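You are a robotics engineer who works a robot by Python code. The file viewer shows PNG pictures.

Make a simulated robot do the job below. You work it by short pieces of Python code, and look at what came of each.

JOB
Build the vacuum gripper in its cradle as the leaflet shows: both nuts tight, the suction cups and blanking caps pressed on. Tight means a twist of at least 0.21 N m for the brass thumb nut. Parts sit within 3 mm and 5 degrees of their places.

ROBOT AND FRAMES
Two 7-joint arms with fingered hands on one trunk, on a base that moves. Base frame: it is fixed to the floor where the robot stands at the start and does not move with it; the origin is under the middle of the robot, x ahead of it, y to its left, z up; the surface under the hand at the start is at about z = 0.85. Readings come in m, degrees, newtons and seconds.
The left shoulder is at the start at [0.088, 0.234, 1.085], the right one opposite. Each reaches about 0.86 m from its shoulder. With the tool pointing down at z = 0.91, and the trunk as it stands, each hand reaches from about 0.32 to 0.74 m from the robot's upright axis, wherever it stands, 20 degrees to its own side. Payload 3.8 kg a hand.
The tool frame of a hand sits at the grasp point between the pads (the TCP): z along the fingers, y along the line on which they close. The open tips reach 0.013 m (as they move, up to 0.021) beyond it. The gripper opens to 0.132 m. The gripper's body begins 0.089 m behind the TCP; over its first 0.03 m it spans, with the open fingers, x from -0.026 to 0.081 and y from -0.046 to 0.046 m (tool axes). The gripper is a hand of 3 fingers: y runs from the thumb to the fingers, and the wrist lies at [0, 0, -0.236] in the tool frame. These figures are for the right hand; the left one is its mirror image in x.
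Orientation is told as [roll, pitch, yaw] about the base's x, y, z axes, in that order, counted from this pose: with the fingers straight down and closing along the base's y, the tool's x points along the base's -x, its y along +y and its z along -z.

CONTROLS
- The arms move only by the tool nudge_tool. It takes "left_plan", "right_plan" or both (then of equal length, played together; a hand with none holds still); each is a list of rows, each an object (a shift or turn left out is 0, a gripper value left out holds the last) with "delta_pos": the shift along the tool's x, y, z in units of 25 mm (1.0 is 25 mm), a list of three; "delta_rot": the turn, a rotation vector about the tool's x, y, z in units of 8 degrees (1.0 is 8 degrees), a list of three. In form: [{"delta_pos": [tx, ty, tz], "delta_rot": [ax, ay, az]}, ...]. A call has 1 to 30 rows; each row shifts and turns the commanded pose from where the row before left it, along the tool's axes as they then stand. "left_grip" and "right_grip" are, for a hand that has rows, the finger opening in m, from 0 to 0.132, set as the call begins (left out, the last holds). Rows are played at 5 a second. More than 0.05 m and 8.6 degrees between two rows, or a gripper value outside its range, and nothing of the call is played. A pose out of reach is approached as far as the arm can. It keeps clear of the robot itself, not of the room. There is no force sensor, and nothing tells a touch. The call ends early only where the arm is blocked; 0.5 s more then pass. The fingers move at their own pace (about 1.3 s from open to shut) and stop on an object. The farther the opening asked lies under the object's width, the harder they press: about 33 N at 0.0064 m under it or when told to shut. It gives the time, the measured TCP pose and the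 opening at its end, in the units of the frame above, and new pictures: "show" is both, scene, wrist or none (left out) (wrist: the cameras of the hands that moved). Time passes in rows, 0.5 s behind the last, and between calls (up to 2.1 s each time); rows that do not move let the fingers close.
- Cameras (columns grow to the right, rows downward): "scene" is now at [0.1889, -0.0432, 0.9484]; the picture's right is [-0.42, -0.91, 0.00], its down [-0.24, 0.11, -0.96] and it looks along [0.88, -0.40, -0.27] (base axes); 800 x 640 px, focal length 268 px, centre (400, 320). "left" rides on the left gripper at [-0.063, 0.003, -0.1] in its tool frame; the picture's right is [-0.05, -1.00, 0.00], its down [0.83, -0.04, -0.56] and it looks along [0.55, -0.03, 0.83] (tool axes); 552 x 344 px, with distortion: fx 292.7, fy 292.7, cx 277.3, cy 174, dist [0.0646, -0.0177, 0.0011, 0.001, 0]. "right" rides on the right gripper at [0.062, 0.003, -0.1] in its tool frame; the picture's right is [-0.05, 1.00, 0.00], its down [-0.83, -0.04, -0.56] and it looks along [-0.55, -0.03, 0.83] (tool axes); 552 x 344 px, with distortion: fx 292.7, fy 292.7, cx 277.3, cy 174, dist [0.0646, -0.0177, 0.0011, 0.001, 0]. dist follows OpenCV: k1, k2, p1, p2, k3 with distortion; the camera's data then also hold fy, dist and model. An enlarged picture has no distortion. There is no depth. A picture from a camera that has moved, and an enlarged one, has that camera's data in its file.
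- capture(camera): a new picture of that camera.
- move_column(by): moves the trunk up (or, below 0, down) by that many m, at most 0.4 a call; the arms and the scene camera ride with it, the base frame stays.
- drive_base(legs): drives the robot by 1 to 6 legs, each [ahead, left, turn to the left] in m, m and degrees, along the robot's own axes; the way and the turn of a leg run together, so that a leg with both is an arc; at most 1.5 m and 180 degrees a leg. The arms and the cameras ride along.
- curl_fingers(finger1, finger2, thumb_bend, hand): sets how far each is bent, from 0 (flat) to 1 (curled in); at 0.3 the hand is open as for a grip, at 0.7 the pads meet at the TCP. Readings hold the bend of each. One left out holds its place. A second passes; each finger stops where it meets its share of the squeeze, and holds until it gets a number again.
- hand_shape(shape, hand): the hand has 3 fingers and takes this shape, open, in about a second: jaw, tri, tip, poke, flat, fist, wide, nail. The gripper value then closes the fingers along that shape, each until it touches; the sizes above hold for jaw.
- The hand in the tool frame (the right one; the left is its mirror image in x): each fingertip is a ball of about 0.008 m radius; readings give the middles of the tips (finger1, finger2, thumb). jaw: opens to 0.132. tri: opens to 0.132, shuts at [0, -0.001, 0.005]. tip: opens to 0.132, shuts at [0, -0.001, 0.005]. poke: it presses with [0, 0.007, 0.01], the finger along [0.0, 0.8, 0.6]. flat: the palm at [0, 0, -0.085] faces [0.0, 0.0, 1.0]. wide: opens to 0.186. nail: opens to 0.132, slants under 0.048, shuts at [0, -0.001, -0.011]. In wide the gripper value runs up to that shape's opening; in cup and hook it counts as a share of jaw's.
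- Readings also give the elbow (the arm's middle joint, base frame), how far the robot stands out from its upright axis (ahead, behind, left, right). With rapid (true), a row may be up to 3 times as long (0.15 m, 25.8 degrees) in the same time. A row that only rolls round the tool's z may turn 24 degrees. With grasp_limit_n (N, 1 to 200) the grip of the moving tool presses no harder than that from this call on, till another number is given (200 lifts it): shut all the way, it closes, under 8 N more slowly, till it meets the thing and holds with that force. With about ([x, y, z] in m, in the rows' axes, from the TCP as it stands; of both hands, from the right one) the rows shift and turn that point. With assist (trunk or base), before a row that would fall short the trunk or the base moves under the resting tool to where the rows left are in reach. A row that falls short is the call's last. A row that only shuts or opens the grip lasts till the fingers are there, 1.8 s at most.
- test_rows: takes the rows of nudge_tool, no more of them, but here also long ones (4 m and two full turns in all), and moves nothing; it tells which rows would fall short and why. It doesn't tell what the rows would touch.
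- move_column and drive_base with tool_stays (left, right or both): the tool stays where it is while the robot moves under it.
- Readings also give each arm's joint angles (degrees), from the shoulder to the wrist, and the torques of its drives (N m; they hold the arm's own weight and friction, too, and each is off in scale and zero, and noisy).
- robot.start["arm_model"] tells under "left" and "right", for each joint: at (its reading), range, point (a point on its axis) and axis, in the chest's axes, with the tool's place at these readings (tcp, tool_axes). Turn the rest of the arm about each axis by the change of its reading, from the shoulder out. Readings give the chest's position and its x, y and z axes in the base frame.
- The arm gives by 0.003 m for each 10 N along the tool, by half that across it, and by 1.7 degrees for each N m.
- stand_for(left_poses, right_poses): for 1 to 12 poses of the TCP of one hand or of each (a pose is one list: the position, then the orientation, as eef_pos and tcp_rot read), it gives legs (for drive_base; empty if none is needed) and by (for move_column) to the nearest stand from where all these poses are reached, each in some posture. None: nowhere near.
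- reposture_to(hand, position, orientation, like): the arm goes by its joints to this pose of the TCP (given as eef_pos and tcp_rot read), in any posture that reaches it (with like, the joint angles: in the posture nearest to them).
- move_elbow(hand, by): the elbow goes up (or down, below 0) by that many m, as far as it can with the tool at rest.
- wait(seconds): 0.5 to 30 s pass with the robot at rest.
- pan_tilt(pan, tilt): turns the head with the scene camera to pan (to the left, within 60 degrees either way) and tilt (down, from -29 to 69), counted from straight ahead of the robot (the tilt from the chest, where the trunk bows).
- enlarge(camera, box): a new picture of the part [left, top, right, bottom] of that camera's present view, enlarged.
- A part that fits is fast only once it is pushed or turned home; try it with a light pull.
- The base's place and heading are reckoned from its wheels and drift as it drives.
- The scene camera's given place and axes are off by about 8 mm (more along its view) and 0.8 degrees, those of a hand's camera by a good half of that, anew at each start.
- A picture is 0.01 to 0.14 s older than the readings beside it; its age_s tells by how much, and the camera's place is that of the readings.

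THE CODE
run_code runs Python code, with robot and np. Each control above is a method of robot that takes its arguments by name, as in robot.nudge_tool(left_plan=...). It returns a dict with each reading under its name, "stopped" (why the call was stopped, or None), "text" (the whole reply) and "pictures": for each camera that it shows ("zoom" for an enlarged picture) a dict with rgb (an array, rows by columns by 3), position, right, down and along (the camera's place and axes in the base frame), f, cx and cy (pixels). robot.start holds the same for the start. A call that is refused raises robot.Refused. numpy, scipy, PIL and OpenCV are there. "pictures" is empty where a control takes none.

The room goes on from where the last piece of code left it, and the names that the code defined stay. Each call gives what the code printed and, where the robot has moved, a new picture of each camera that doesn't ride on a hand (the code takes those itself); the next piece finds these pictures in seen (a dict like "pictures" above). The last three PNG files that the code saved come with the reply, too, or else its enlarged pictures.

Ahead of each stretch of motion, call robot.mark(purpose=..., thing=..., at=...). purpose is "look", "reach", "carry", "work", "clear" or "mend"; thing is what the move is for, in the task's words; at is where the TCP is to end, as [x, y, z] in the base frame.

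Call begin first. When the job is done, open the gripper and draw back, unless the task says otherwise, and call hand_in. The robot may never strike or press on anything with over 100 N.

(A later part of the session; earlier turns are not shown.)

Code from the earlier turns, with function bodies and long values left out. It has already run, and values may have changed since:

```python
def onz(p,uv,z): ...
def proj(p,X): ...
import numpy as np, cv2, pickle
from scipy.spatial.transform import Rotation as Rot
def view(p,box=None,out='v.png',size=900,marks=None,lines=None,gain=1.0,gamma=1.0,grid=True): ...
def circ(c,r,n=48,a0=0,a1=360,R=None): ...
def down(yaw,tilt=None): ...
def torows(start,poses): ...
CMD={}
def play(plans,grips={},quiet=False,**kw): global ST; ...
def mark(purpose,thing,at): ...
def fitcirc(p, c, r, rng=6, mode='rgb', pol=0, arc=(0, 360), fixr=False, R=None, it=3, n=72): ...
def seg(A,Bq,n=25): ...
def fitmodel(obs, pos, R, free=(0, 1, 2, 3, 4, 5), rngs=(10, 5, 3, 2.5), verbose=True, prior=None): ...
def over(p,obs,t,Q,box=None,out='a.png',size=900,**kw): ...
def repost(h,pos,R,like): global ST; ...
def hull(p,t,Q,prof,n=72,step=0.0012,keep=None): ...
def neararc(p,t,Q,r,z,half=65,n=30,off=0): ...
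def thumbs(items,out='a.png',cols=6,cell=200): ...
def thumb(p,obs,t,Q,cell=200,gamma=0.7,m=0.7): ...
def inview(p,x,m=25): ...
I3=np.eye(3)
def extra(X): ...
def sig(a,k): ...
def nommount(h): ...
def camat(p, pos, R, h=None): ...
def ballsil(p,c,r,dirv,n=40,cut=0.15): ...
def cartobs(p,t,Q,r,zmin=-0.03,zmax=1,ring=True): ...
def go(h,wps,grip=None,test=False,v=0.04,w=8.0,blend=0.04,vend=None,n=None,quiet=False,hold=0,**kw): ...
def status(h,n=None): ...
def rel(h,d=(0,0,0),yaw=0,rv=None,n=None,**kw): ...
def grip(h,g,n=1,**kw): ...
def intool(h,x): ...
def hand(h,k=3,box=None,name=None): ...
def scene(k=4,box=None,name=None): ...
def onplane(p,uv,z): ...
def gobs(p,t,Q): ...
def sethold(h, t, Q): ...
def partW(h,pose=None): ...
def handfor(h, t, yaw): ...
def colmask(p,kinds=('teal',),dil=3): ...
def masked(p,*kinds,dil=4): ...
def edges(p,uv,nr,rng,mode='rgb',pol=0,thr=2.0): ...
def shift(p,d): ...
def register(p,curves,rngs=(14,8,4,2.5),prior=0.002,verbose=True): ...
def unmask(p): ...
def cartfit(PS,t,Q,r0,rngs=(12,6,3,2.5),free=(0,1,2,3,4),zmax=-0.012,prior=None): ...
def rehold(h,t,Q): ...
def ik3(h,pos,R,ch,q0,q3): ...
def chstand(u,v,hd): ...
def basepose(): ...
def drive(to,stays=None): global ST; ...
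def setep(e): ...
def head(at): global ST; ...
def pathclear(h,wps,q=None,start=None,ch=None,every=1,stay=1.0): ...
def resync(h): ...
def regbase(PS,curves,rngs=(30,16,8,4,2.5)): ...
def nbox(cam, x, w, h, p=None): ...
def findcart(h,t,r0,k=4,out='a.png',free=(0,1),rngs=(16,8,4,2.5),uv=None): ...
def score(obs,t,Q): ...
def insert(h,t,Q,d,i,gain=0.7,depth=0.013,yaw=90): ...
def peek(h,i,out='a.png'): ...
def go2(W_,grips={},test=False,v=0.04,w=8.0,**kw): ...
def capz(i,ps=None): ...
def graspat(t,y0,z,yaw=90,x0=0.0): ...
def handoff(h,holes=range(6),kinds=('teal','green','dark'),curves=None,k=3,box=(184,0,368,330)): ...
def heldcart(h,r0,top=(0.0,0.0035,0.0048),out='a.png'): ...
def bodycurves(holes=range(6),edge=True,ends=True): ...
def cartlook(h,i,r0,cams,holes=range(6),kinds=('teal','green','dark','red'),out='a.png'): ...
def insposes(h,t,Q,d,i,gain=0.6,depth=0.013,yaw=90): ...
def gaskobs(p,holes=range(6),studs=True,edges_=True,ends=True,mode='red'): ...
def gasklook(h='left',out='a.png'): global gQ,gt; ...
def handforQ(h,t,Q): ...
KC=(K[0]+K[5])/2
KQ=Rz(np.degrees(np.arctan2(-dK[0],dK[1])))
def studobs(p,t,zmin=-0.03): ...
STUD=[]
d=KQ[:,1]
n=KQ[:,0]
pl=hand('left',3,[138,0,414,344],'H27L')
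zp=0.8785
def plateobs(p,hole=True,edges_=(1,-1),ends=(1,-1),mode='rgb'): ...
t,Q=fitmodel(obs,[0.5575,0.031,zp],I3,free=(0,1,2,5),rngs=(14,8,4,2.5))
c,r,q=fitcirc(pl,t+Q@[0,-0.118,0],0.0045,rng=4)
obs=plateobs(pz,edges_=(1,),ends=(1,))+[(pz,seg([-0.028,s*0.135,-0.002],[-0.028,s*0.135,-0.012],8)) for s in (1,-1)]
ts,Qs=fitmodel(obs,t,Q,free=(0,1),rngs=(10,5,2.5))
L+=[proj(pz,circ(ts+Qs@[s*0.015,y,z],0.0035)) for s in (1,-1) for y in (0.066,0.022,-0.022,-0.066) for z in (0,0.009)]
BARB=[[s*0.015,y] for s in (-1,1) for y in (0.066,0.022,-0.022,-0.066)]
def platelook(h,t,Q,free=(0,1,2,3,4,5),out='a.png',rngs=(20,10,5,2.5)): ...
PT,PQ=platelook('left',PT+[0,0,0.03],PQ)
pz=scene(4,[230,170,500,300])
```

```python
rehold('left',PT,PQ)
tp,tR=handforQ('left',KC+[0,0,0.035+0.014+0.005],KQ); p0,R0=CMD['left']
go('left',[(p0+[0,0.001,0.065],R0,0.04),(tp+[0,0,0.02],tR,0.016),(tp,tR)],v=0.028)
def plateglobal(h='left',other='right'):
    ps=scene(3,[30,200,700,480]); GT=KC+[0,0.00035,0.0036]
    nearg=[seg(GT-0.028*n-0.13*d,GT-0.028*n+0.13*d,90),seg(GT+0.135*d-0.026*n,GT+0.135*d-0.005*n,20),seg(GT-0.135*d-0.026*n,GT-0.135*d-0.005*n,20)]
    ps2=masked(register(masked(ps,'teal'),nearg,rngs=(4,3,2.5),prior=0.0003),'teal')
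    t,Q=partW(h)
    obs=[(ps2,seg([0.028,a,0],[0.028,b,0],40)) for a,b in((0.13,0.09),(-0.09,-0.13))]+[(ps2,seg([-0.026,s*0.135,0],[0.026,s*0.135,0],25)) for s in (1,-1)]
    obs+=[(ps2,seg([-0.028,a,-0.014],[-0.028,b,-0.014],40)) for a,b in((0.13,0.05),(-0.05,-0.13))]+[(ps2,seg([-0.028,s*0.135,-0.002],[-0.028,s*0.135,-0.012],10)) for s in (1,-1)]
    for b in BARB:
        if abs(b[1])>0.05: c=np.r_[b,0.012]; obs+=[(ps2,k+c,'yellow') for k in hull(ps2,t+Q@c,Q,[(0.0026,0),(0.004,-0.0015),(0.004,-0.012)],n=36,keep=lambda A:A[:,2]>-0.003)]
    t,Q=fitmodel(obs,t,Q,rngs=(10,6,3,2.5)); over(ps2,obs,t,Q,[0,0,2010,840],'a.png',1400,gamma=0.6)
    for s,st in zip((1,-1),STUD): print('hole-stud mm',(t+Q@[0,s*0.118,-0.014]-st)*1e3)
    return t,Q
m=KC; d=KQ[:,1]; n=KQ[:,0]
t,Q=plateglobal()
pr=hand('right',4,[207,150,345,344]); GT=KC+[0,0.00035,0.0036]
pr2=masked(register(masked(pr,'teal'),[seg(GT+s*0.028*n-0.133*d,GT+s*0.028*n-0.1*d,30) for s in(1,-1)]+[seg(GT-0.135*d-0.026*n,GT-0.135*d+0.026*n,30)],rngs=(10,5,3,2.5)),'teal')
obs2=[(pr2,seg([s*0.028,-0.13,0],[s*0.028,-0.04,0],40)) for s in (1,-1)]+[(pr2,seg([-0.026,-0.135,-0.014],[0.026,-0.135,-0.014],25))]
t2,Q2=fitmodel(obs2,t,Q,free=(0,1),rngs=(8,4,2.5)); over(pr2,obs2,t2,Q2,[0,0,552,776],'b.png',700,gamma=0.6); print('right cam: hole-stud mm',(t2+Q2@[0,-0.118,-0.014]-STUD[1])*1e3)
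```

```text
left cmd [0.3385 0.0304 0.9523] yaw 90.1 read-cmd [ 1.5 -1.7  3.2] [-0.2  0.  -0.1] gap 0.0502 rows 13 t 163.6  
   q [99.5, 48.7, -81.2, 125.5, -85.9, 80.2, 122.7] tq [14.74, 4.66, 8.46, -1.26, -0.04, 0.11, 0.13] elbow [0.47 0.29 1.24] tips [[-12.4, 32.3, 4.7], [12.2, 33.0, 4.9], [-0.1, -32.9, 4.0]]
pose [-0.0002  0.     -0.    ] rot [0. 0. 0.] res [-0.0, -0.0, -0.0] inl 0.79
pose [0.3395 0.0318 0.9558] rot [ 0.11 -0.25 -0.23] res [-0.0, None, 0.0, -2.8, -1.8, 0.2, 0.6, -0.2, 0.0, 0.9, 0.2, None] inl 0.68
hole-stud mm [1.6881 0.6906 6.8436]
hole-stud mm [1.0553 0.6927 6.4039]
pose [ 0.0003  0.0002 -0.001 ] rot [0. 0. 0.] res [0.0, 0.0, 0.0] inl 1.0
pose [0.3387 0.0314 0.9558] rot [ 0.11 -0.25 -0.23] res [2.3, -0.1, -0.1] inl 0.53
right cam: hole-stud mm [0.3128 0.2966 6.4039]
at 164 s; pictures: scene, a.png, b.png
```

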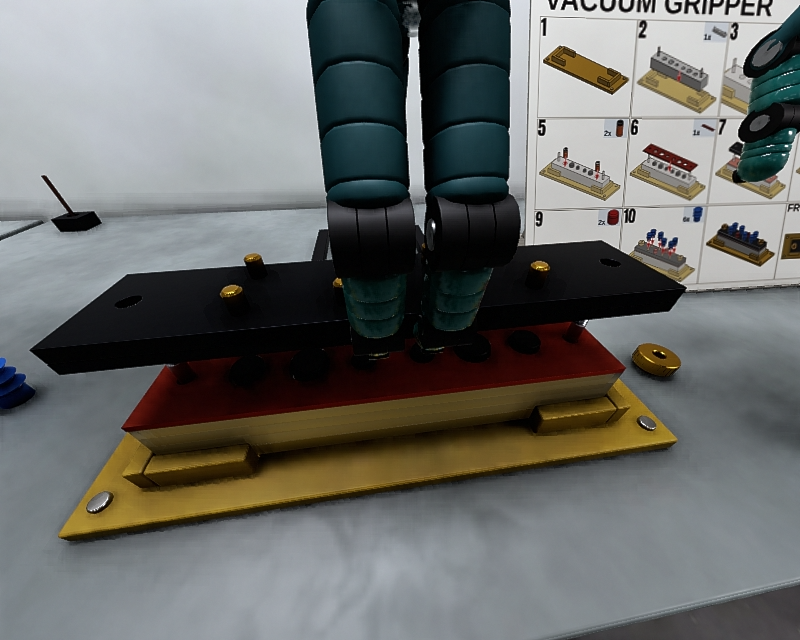

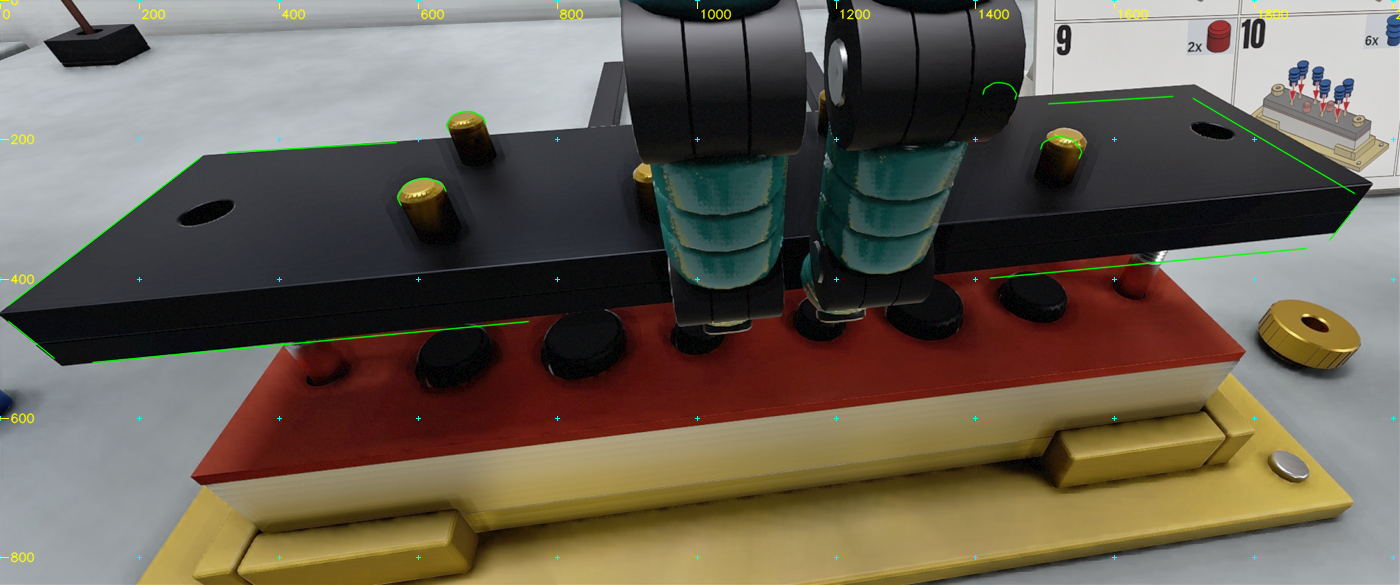

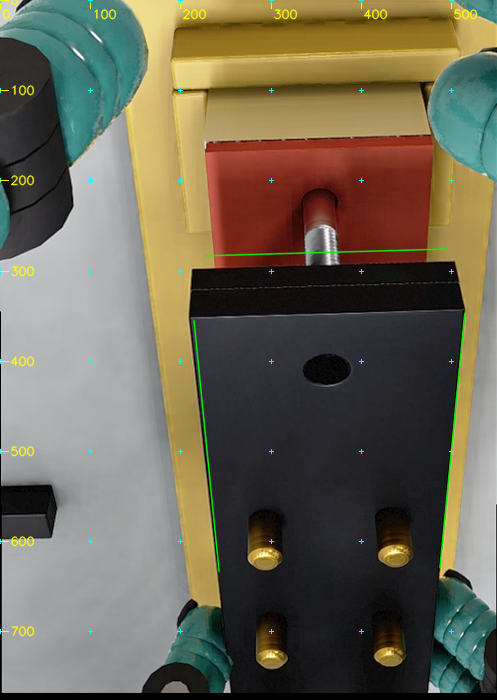

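```python
PT,PQ=platelook('left',*partW('left'),out='c.png'); rehold('left',PT,PQ)
def plateobs2(p,t,Q,kind):
    if kind=='scene':
        obs=[(p,seg([0.028,a,0],[0.028,b,0],40)) for a,b in((0.13,0.09),(-0.09,-0.13))]+[(p,seg([-0.026,s*0.135,0],[0.026,s*0.135,0],25)) for s in (1,-1)]
        obs+=[(p,seg([-0.028,a,-0.014],[-0.028,b,-0.014],40)) for a,b in((0.13,0.05),(-0.05,-0.13))]+[(p,seg([-0.028,s*0.135,-0.002],[-0.028,s*0.135,-0.012],10)) for s in (1,-1)]
        bs=[b for b in BARB if abs(b[1])>0.05 and not(b[0]>0 and b[1]<0)]
    else:
        obs=[(p,seg([s*0.028,-0.13,0],[s*0.028,-0.04,0],40)) for s in (1,-1)]+[(p,seg([-0.026,-0.135,-0.014],[0.026,-0.135,-0.014],25))]; bs=[b for b in BARB if b[1]<0]
    for b in bs:
        c=np.r_[b,0.012]; obs+=[(p,k+c,'yellow') for k in hull(p,t+Q@c,Q,[(0.0026,0),(0.004,-0.0015),(0.004,-0.012)],n=36,keep=lambda A:A[:,2]>-0.003)]
    return obs
def plateglobal(t,Q,rngs=(24,14,8,4,2.5)):
    ps=scene(3,[20,200,700,480]); GT=KC+[0,0.00035,0.0036]
    nearg=[seg(GT-0.028*n-0.13*d,GT-0.028*n+0.13*d,90),seg(GT+0.135*d-0.026*n,GT+0.135*d-0.005*n,20),seg(GT-0.135*d-0.026*n,GT-0.135*d-0.005*n,20)]
    ps2=masked(register(masked(ps,'teal'),nearg,rngs=(4,3,2.5),prior=0.0003),'teal')
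    pr=hand('right',4,[207,150,345,344])
    pr2=masked(register(masked(pr,'teal'),[seg(GT+s*0.028*n-0.133*d,GT+s*0.028*n-0.1*d,30) for s in(1,-1)]+[seg(GT-0.135*d-0.026*n,GT-0.135*d+0.026*n,30)],rngs=(10,5,3,2.5)),'teal')
    obs=plateobs2(ps2,t,Q,'scene')+plateobs2(pr2,t,Q,'right')
    t,Q=fitmodel(obs,t,Q,rngs=rngs); over(ps2,obs,t,Q,[0,0,2040,840],'a.png',1400,gamma=0.6); over(pr2,obs,t,Q,[0,0,552,776],'b.png',700,gamma=0.6)
    for s,st in zip((1,-1),STUD): print('hole-stud mm',(t+Q@[0,s*0.118,-0.014]-st)*1e3)
    return t,Q
t,Q=plateglobal(PT+[0.001,-0.0005,0.002],PQ)
```

```text
pose [0.3381 0.031  0.9545] rot [-0.34  0.01 -0.08] res [-0.1, 0.1, None, None, None, 0.3, 0.3, 0.3, None, 0.3, 0.3, 0.3] inl 0.92
in tool [-0.6487  0.3457 -2.1354]
pose [-0.0002  0.     -0.    ] rot [0. 0. 0.] res [-0.0, -0.0, -0.0] inl 0.82
pose [ 0.0003  0.0002 -0.001 ] rot [0. 0. 0.] res [0.0, 0.0, -0.0] inl 1.0
pose [0.3394 0.0317 0.9577] rot [-0.68  0.19 -0.16] res [-0.1, 0.1, -0.5, 0.2, -0.1, -1.1, -0.0, 1.3, 1.9, 1.8, 2.0, -2.0, -0.3, -0.4, 2.2, 1.9, 2.5, 2.5] inl 0.52
hole-stud mm [1.3696 0.3847 7.0636]
hole-stud mm [1.0173 0.4021 9.8696]
at 164 s; pictures: c.png, a.png, b.png
```

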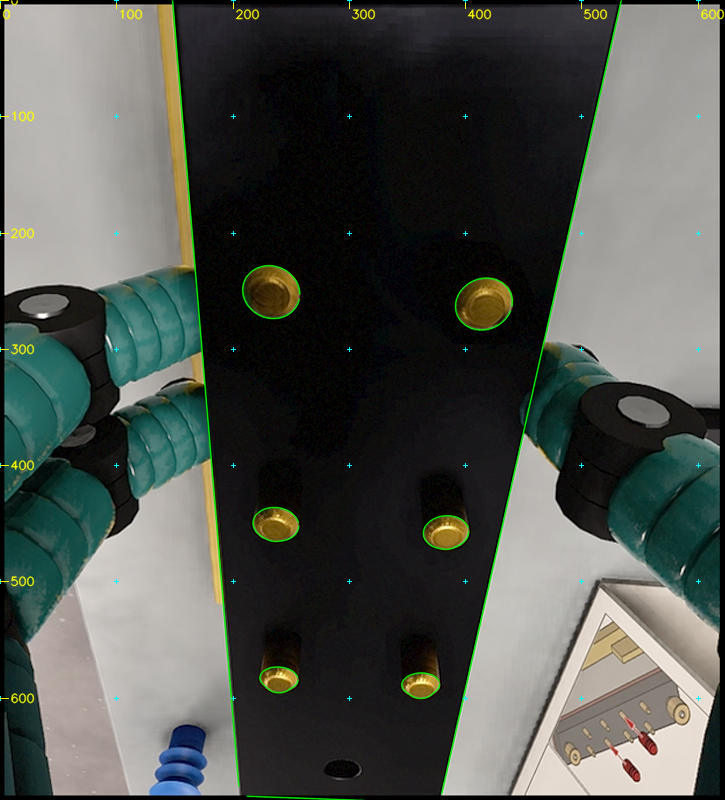

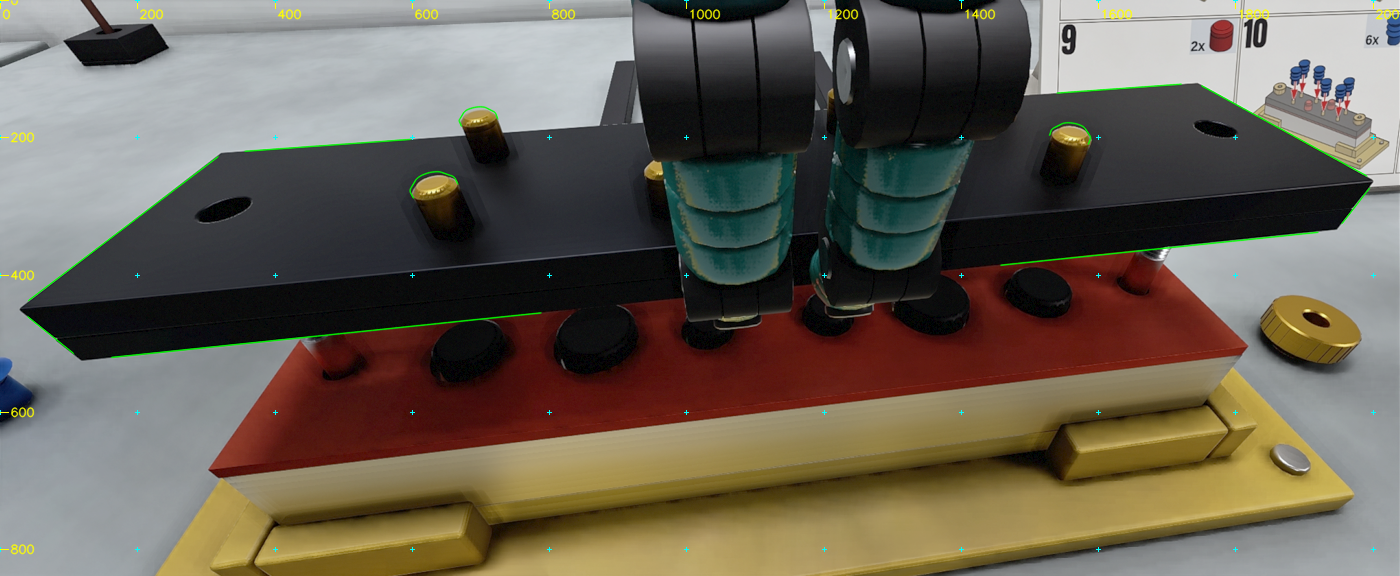

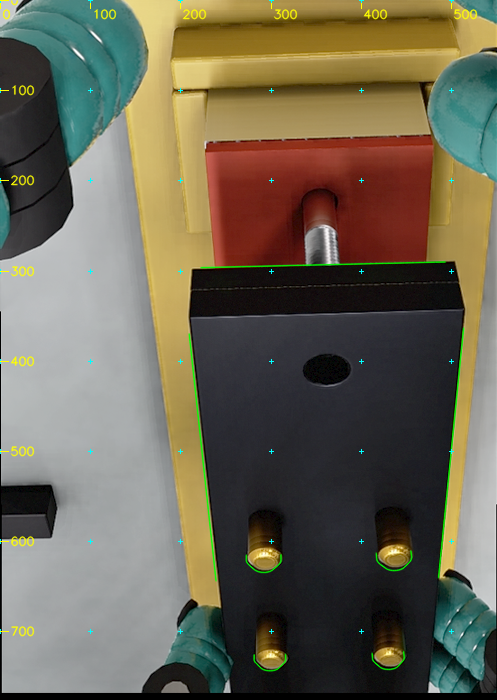

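```python
import inspect
BH=0.0111
def plateobs2(p,t,Q,kind):
    if kind=='scene':
        obs=[(p,seg([0.028,a,0],[0.028,b,0],40)) for a,b in((0.13,0.09),(-0.09,-0.13))]+[(p,seg([-0.026,s*0.135,0],[0.026,s*0.135,0],25)) for s in (1,-1)]
        obs+=[(p,seg([-0.028,a,-0.014],[-0.028,b,-0.014],40)) for a,b in((0.13,0.05),(-0.05,-0.13))]+[(p,seg([-0.028,s*0.135,-0.002],[-0.028,s*0.135,-0.012],10)) for s in (1,-1)]
        bs=[b for b in BARB if abs(b[1])>0.05 and not(b[0]>0 and b[1]<0)]
    else:
        obs=[(p,seg([s*0.028,-0.13,0],[s*0.028,-0.04,0],40)) for s in (1,-1)]+[(p,seg([-0.026,-0.135,-0.014],[0.026,-0.135,-0.014],25))]; bs=[b for b in BARB if b[1]<0]
    for b in bs:
        c=np.r_[b,BH]; obs+=[(p,k+c,'yellow') for k in hull(p,t+Q@c,Q,[(0.0026,0),(0.004,-0.0015),(0.004,-0.011)],n=36,keep=lambda A:A[:,2]>-0.003)]
    return obs
t,Q=plateglobal(t,Q,rngs=(5,3,2.5))
rehold('left',t,Q)
go('left',[handforQ('left',KC+[0.0001,0,0.035+0.014+0.0025],KQ)],n=3)
t,Q=plateglobal(*partW('left'),rngs=(16,8,4,2.5))
```

```text
pose [-0.0001  0.     -0.    ] rot [0. 0. 0.] res [-0.0, -0.0, -0.0] inl 0.79
pose [ 0.0003  0.0002 -0.001 ] rot [0. 0. 0.] res [0.0, 0.0, -0.0] inl 1.0
pose [0.3393 0.0316 0.9577] rot [-0.67  0.21 -0.14] res [0.1, 0.3, 0.0, -0.1, -0.1, -0.9, -0.8, 1.5, 0.5, 0.3, -0.2, -2.0, -0.1, -0.4, 0.4, 0.9, -0.7, -0.1] inl 0.7
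hole-stud mm [1.2333 0.3499 7.1547]
hole-stud mm [0.9953 0.3665 9.9178]
left cmd [0.3374 0.0299 0.9468] yaw 90.1 read-cmd [1.2 0.  2.7] [ 0.2  0.1 -0. ] gap 0.0502 rows 3 t 164.7  
   q [99.8, 47.6, -82.4, 125.0, -86.1, 80.1, 123.1] tq [15.11, 3.7, 8.63, -0.88, 0.01, 0.39, 0.09] elbow [0.47 0.28 1.24] tips [[-12.4, 32.3, 4.7], [12.2, 33.0, 4.9], [-0.1, -32.9, 4.0]]
pose [ 0.0002 -0.     -0.    ] rot [0. 0. 0.] res [0.0, -0.0, 0.0] inl 0.92
pose [ 0.0003  0.     -0.0009] rot [0. 0. 0.] res [0.0, 0.0, -0.0] inl 0.98
pose [0.3372 0.0311 0.9512] rot [-0.06  0.07 -0.09] res [0.3, 0.6, -0.3, -0.0, -0.2, -0.6, -0.3, 0.1, 0.1, 0.1, -0.4, -1.3, 0.8, -0.3, 0.3, 0.6, -0.6, 0.0] inl 0.78
hole-stud mm [-0.9298 -0.0556  1.9118]
hole-stud mm [-0.9684 -0.0554  2.1428]
at 165 s; pictures: scene, a.png, b.png
```

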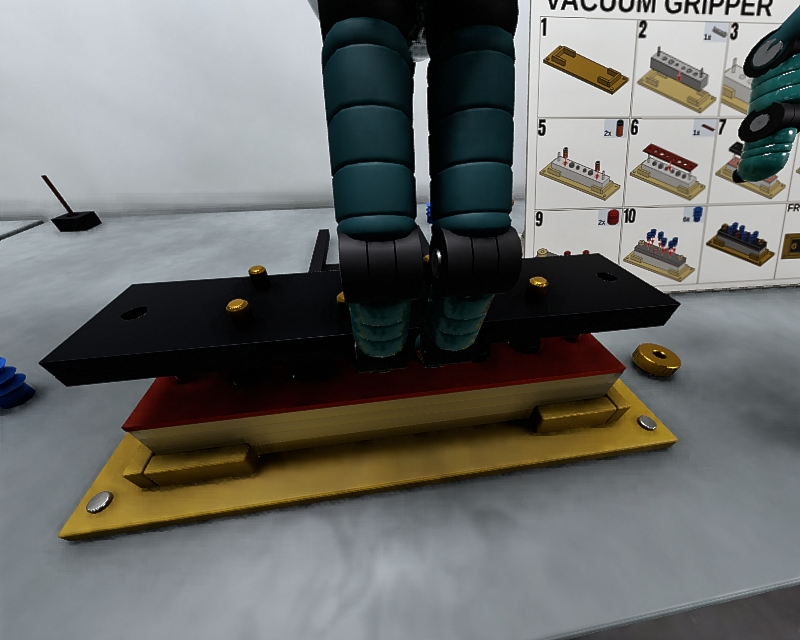

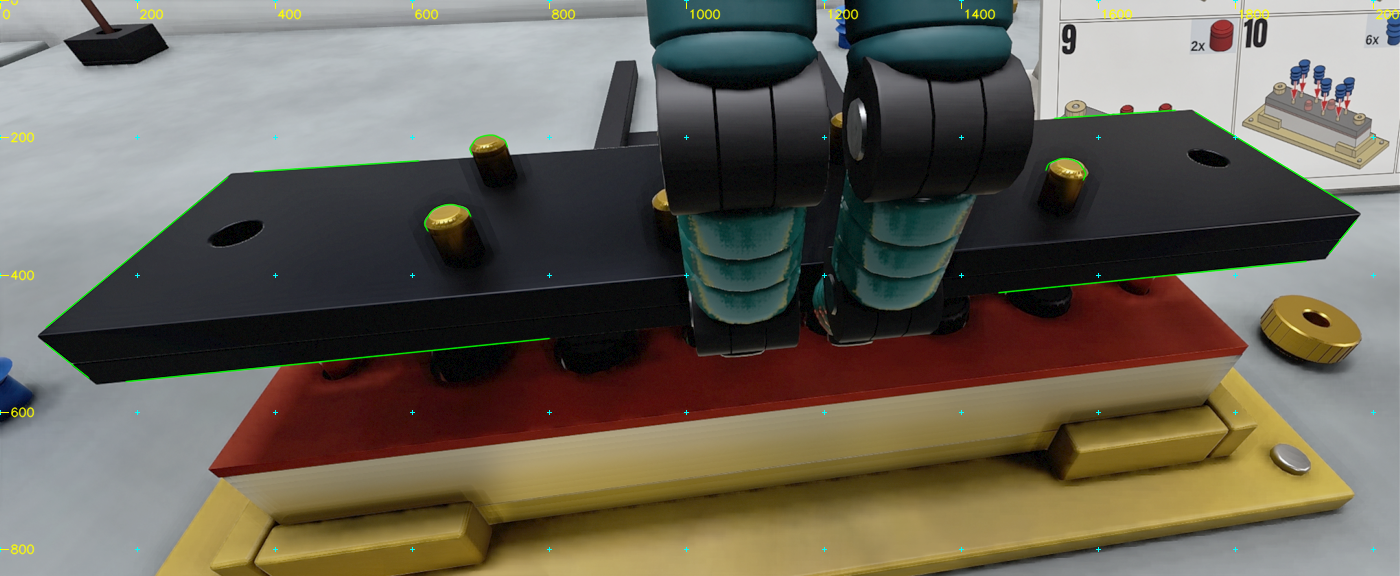

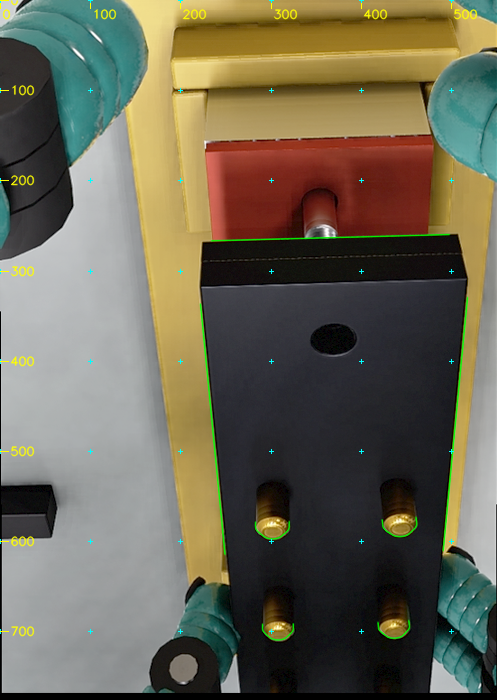

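```python
rehold('left',t,Q)
p0,R0=CMD['left']; poses=[(p0+[0.0005,0,-z*1e-3],R0) for z in (0.5,2,4,6.5,10)]
play({'left':torows(CMD['left'],poses)},quiet=True); CMD['left']=poses[-1]; status('left')
t,Q=plateglobal(*partW('left'),rngs=(16,8,4,2.5))
```

```text
left cmd [0.3379 0.0299 0.9368] yaw 90.1 read-cmd [ 0.9 -1.2  1.8] [ 0.2  0.1 -0. ] gap 0.0502 rows None t 165.9  
   q [98.7, 47.2, -83.3, 124.7, -87.6, 79.5, 123.2] tq [14.61, 3.56, 8.95, -1.3, -0.1, 0.24, 0.14] elbow [0.47 0.29 1.23] tips [[-12.4, 32.3, 4.7], [12.2, 33.0, 4.9], [-0.1, -32.9, 4.0]]
pose [ 0.0001  0.     -0.0001] rot [0. 0. 0.] res [0.0, 0.0, -0.0] inl 0.96
pose [ 0.0003  0.0002 -0.0011] rot [0. 0. 0.] res [-0.0, 0.0, 0.0] inl 0.87
pose [0.3381 0.0312 0.941 ] rot [ 0.38  0.19 -0.07] res [0.1, 0.4, -0.0, 0.1, 0.5, -0.6, -1.1, 0.3, 0.2, -0.1, -0.6, -1.1, 0.5, -0.4, 0.1, 1.0, -0.9, -0.2] inl 0.76
hole-stud mm [-0.1259  0.1627 -7.4142]
hole-stud mm [-0.0869  0.1679 -8.991 ]
at 166 s; pictures: scene, a.png, b.png
```

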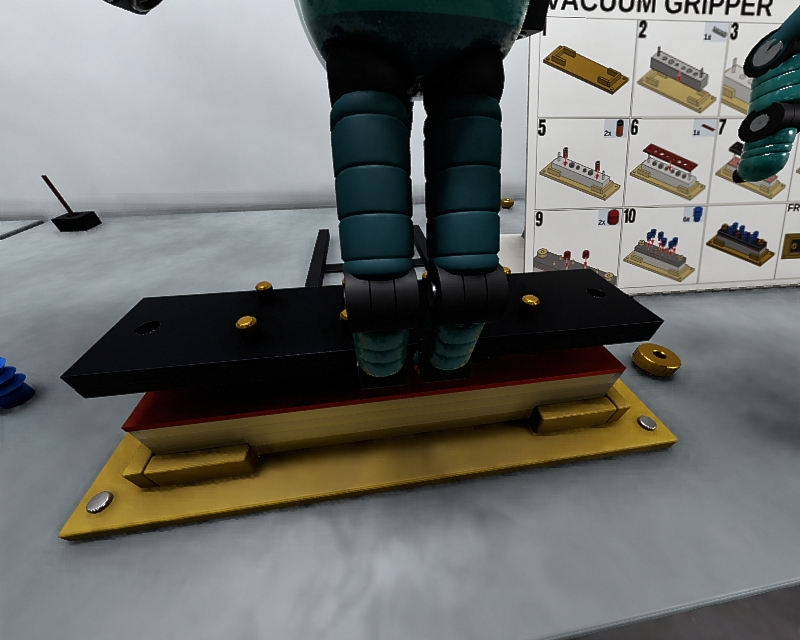

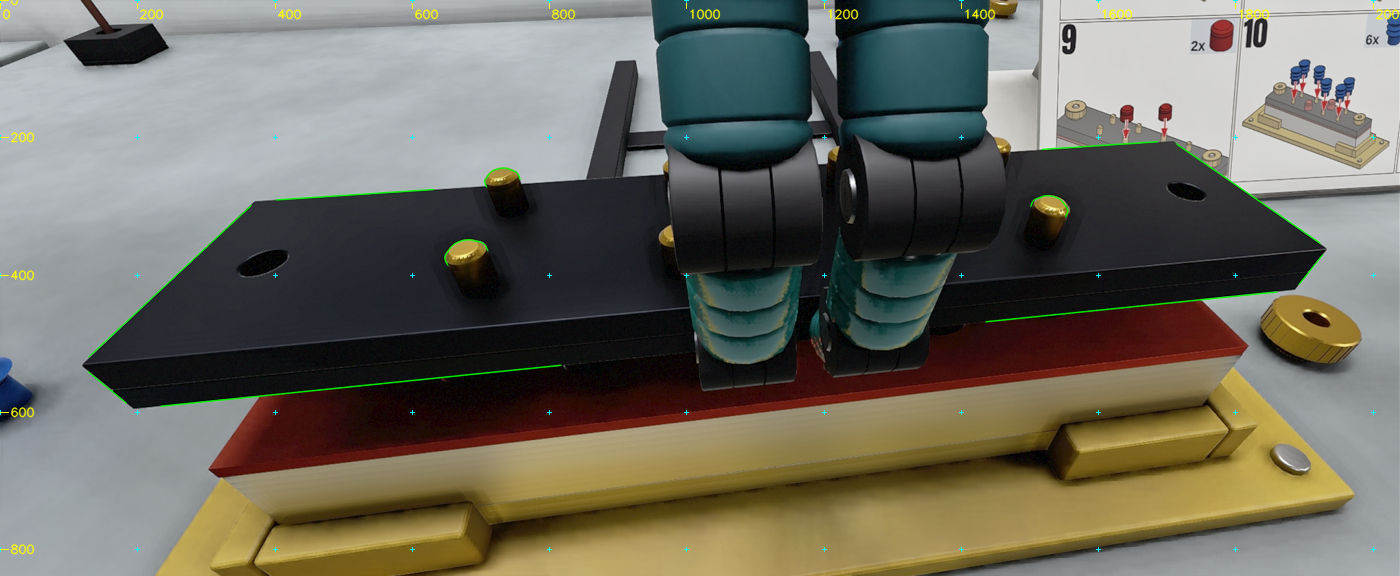

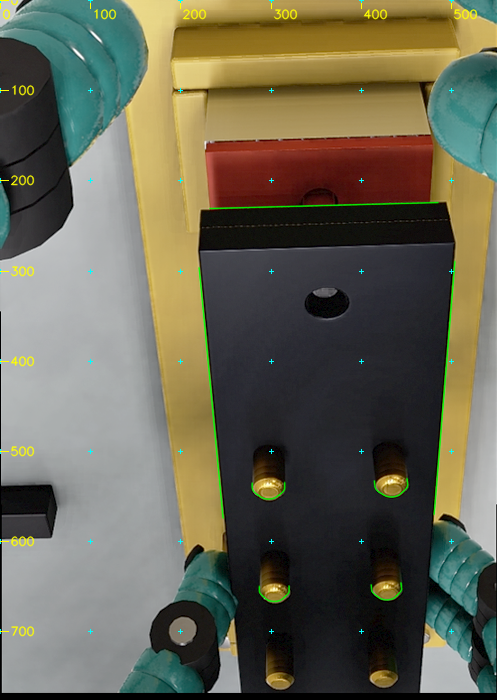

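```python
import inspect, os
print(os.getcwd(), os.listdir('.'))
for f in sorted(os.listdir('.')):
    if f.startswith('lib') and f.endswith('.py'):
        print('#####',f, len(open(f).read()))
print(status('left'), status('right'))
print(CMD)
```

```text
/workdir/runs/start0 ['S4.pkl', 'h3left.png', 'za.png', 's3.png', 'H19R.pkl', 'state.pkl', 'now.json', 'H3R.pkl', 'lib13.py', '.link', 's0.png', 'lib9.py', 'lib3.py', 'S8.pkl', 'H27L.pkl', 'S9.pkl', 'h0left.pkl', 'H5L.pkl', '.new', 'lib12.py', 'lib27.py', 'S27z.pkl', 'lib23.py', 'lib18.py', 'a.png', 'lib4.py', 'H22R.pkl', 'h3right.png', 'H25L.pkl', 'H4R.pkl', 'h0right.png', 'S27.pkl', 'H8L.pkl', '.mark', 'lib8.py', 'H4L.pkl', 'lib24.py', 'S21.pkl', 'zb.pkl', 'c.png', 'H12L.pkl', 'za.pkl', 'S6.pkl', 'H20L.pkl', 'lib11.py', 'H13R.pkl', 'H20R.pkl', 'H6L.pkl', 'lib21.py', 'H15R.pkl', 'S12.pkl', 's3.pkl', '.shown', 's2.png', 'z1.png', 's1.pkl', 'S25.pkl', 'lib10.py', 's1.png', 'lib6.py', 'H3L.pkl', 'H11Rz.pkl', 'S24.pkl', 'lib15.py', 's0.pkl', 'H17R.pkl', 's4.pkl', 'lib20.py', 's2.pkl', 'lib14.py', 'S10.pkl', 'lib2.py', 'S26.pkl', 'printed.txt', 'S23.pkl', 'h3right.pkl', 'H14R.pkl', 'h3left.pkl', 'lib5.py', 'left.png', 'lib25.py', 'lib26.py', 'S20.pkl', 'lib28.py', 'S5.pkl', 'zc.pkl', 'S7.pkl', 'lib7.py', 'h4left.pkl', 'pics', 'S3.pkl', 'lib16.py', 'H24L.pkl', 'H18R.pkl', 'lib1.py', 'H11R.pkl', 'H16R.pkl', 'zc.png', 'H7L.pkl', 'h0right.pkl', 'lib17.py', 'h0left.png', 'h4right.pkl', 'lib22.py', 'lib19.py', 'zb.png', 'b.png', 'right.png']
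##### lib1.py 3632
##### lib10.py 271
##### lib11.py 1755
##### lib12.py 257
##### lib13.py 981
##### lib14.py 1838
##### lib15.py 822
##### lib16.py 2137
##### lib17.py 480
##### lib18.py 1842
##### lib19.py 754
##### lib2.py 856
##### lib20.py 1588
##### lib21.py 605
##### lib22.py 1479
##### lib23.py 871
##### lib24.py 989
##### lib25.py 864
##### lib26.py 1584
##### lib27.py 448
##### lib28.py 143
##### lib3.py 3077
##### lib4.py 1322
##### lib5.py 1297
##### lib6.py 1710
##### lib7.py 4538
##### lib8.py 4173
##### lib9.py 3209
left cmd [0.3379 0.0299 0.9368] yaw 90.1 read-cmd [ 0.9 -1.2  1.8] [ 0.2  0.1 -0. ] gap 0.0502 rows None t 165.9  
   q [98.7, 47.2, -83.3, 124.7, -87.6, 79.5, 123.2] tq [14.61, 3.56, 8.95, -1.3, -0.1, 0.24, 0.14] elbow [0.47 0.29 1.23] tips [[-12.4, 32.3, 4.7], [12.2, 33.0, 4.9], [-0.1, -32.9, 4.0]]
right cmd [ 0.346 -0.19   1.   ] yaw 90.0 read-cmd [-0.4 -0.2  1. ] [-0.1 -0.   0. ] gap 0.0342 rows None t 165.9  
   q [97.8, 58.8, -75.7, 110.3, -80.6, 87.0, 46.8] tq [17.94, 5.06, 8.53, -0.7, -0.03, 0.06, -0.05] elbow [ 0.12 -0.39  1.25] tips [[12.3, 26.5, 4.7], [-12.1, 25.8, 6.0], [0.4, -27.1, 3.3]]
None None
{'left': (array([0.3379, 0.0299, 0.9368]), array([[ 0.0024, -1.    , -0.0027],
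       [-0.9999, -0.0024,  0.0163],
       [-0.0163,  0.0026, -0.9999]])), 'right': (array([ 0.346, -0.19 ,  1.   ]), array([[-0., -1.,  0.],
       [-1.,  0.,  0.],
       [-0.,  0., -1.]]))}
at 166 s; pictures: none, as the robot has not moved
```

```python
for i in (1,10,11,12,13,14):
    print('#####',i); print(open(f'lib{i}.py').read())
print(n,d)
print(partW('left'))
t,Q=plateglobal(*partW('left')); print(t,np.degrees(Rot.from_matrix(Q).as_rotvec()))
```

```text
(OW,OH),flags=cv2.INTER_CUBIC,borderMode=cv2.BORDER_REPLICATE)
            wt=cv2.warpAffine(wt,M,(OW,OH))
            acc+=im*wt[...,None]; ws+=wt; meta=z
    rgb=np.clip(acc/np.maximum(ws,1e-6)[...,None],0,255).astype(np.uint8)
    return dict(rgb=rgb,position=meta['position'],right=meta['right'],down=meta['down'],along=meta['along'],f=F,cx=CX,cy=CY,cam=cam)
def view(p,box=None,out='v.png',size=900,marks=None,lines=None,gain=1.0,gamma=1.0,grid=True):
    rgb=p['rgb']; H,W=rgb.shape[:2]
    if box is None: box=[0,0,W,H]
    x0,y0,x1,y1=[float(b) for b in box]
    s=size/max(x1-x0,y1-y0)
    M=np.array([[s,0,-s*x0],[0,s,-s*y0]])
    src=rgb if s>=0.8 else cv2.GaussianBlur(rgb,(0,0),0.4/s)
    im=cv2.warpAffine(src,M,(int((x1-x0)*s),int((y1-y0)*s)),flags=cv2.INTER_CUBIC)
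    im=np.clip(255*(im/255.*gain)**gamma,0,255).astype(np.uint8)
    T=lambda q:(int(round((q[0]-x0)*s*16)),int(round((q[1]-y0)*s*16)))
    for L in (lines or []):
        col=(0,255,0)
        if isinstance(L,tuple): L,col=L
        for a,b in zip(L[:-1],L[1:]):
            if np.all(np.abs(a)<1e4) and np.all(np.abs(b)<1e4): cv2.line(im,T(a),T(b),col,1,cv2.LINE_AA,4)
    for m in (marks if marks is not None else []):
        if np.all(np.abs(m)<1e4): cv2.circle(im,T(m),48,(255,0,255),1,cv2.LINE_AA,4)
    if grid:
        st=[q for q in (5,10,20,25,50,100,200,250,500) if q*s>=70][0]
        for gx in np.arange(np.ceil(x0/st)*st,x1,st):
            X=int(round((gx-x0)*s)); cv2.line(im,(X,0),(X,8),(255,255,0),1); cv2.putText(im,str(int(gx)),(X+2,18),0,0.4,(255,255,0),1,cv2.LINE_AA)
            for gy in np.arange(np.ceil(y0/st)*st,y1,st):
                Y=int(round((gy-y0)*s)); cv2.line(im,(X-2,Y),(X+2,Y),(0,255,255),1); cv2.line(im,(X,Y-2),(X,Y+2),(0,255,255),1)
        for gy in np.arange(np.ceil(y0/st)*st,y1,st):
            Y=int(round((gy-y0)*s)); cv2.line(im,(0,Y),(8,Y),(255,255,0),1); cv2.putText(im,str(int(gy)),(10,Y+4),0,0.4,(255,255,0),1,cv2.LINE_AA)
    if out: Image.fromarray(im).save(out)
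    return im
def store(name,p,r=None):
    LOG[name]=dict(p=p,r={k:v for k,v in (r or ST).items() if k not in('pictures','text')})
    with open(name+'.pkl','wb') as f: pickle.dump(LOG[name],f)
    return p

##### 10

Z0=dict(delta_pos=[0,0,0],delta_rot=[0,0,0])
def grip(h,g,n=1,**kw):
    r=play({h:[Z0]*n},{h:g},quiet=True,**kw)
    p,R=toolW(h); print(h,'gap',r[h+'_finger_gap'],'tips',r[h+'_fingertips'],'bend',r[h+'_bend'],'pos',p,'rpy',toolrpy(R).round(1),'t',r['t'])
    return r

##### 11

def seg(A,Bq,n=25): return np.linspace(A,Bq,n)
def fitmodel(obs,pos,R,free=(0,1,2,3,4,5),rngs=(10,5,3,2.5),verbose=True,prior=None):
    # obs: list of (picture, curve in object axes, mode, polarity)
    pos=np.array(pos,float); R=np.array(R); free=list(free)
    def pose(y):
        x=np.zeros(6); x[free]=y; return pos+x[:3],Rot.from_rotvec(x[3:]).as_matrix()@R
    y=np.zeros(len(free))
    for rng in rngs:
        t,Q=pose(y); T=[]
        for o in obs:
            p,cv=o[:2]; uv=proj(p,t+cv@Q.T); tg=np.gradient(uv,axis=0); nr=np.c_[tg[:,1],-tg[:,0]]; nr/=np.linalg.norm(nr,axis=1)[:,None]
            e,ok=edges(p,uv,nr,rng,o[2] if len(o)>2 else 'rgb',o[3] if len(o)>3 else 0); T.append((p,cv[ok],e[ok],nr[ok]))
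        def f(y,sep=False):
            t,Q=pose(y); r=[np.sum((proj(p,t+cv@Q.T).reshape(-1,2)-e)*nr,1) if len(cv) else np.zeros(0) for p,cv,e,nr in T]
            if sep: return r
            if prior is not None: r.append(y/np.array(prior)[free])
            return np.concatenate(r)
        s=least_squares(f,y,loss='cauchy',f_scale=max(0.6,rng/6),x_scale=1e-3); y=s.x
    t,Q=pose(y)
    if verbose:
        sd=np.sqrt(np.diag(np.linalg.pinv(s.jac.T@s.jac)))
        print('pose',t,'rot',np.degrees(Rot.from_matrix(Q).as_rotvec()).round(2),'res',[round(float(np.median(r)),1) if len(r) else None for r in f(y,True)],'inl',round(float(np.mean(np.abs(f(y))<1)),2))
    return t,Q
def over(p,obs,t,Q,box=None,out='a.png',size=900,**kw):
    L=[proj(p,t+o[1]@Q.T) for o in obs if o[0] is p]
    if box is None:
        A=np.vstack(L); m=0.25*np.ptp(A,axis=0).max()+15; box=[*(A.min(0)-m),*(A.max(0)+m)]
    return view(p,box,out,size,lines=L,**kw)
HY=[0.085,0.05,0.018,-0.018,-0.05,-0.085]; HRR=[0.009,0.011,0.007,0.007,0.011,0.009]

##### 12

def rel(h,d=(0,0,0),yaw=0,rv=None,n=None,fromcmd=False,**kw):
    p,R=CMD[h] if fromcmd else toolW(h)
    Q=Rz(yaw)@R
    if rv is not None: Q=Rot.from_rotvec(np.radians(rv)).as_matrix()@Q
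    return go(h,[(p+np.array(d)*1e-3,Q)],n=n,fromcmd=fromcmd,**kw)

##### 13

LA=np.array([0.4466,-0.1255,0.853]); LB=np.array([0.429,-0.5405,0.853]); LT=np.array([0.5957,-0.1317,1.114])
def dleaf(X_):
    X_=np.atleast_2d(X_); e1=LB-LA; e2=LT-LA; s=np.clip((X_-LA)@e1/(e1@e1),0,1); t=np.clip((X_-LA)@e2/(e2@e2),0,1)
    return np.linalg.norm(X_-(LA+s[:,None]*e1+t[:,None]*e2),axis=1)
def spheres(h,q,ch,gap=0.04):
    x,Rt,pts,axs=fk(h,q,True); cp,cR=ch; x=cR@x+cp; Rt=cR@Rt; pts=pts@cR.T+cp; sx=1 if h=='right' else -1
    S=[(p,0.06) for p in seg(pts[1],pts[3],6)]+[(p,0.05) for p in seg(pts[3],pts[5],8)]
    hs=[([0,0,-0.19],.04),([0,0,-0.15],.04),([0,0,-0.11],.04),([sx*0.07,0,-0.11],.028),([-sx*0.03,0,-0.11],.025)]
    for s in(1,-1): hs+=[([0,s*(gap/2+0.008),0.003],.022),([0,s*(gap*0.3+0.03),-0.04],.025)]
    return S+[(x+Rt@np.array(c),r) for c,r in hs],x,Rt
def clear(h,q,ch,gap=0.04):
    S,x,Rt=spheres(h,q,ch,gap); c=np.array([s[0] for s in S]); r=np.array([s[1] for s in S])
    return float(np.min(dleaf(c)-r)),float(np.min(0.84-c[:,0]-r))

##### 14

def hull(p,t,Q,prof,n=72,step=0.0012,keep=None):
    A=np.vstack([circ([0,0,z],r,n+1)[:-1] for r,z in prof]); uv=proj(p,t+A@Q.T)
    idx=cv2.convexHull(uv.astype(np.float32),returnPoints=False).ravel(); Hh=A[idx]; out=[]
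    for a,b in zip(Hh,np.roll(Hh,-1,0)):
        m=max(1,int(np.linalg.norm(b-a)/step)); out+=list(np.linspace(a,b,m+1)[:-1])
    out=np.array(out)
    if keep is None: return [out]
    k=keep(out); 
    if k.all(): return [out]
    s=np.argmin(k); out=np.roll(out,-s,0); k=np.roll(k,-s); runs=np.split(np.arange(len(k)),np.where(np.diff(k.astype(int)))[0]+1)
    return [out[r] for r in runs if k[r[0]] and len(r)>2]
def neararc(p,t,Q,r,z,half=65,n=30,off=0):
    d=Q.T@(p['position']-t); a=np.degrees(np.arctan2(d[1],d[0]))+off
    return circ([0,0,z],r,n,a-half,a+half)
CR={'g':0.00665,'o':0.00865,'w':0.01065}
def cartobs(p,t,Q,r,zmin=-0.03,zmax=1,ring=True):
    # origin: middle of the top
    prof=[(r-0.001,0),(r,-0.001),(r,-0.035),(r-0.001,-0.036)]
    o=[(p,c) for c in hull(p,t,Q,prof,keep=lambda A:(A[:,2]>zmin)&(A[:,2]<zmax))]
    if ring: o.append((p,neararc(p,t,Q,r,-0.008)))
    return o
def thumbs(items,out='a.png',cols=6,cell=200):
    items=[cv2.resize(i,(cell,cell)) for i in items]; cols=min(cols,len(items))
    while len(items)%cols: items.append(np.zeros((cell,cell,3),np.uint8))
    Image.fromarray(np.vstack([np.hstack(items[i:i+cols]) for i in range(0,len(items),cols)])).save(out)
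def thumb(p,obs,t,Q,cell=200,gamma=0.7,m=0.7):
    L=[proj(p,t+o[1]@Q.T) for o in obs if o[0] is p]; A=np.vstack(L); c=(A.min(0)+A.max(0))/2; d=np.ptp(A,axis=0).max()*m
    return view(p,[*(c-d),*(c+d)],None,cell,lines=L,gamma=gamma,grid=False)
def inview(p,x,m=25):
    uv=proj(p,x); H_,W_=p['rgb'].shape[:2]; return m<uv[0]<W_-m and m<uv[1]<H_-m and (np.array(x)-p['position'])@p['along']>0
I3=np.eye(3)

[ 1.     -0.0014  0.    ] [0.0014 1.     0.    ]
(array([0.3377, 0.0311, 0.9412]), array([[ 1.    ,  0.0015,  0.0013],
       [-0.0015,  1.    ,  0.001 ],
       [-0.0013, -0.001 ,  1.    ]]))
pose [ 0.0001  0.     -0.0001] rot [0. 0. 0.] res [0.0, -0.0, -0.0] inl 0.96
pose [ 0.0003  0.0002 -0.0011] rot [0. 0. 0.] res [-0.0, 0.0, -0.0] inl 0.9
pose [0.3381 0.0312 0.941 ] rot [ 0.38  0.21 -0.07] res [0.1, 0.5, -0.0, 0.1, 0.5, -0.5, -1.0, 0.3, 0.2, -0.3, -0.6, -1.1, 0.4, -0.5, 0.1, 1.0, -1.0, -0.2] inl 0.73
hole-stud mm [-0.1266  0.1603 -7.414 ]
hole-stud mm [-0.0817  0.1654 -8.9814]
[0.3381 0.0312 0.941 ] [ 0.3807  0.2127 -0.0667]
at 166 s; pictures: a.png, b.png
```

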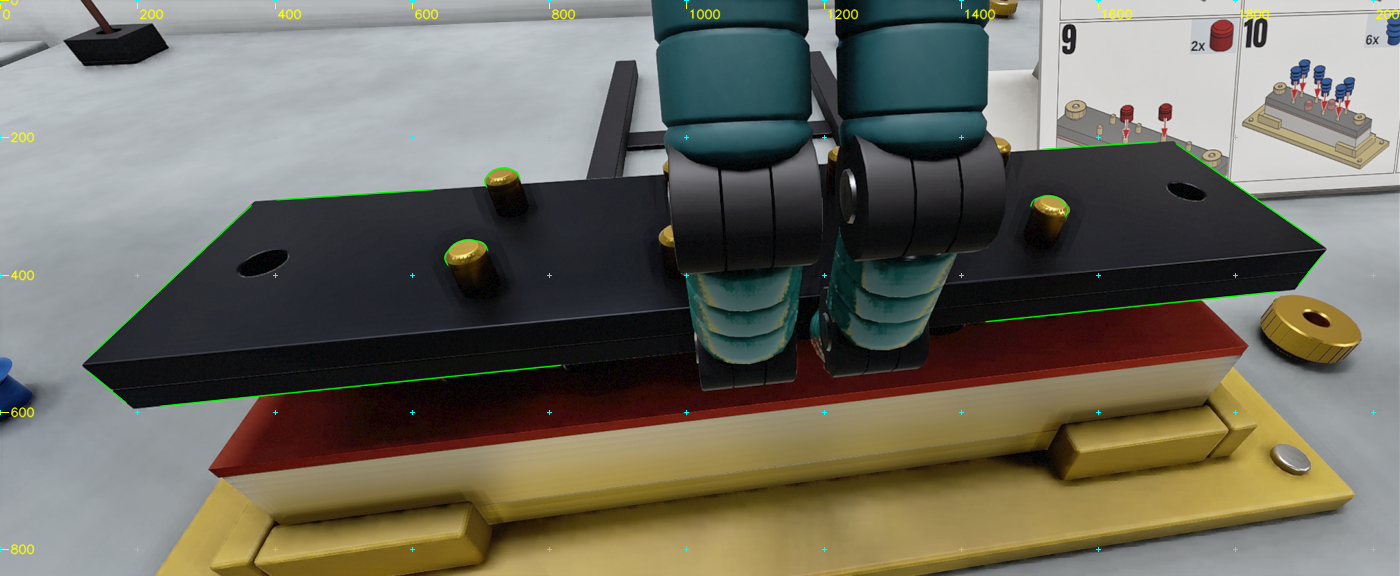

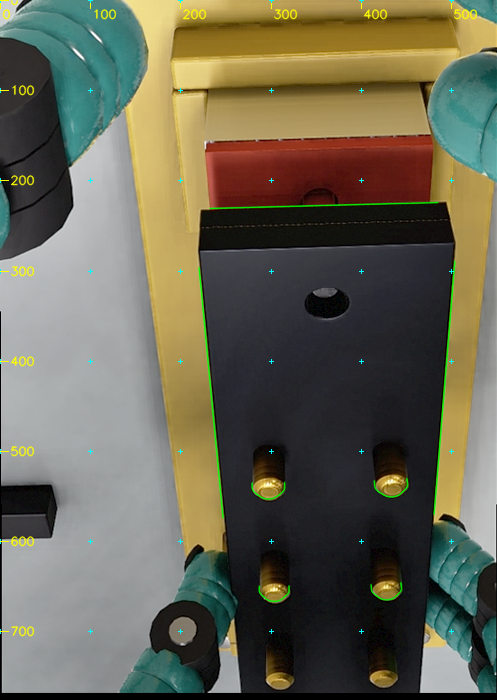

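```python
mark('carry','black plate',CMD['left'][0]+[0,0,-0.0228])
rel('left',(0,0,-20.5),rv=[-0.25,-0.1,0],n=8)
t,Q=plateglobal(t+[0,0,-0.0205],Q); print(t,np.degrees(Rot.from_matrix(Q).as_rotvec()))
```

```text
left cmd [0.3379 0.0299 0.9163] yaw 90.1 read-cmd [ 1.4 -0.5  1.2] [-0.1  0.2 -0.1] gap 0.0502 rows 8 t 167.8  
   q [96.5, 46.4, -84.8, 124.6, -91.1, 78.0, 123.6] tq [14.23, 3.98, 8.52, -0.63, -0.11, 0.1, 0.16] elbow [0.48 0.28 1.22] tips [[-12.4, 32.3, 4.7], [12.2, 33.0, 4.9], [-0.1, -32.9, 4.0]]
pose [0.0001 0.0002 0.0001] rot [0. 0. 0.] res [0.0, 0.1, -0.2] inl 0.93
pose [-0.     -0.0109  0.0139] rot [0. 0. 0.] res [0.0, -0.0, 0.0] inl 0.85
pose [0.3364 0.0296 0.921 ] rot [ 0.01 -0.33 -0.04] res [-0.0, -0.1, 0.2, -1.9, 0.1, 0.1, None, 0.7, -1.8, -0.8, -1.9, -0.2, 0.6, 0.3, None, None, None, None] inl 0.8
hole-stud mm [ -1.7907  -1.5583 -28.2374]
hole-stud mm [ -1.6431  -1.5584 -28.2689]
[0.3364 0.0296 0.921 ] [ 0.0075 -0.3298 -0.0425]
at 168 s; pictures: scene, a.png, b.png
```

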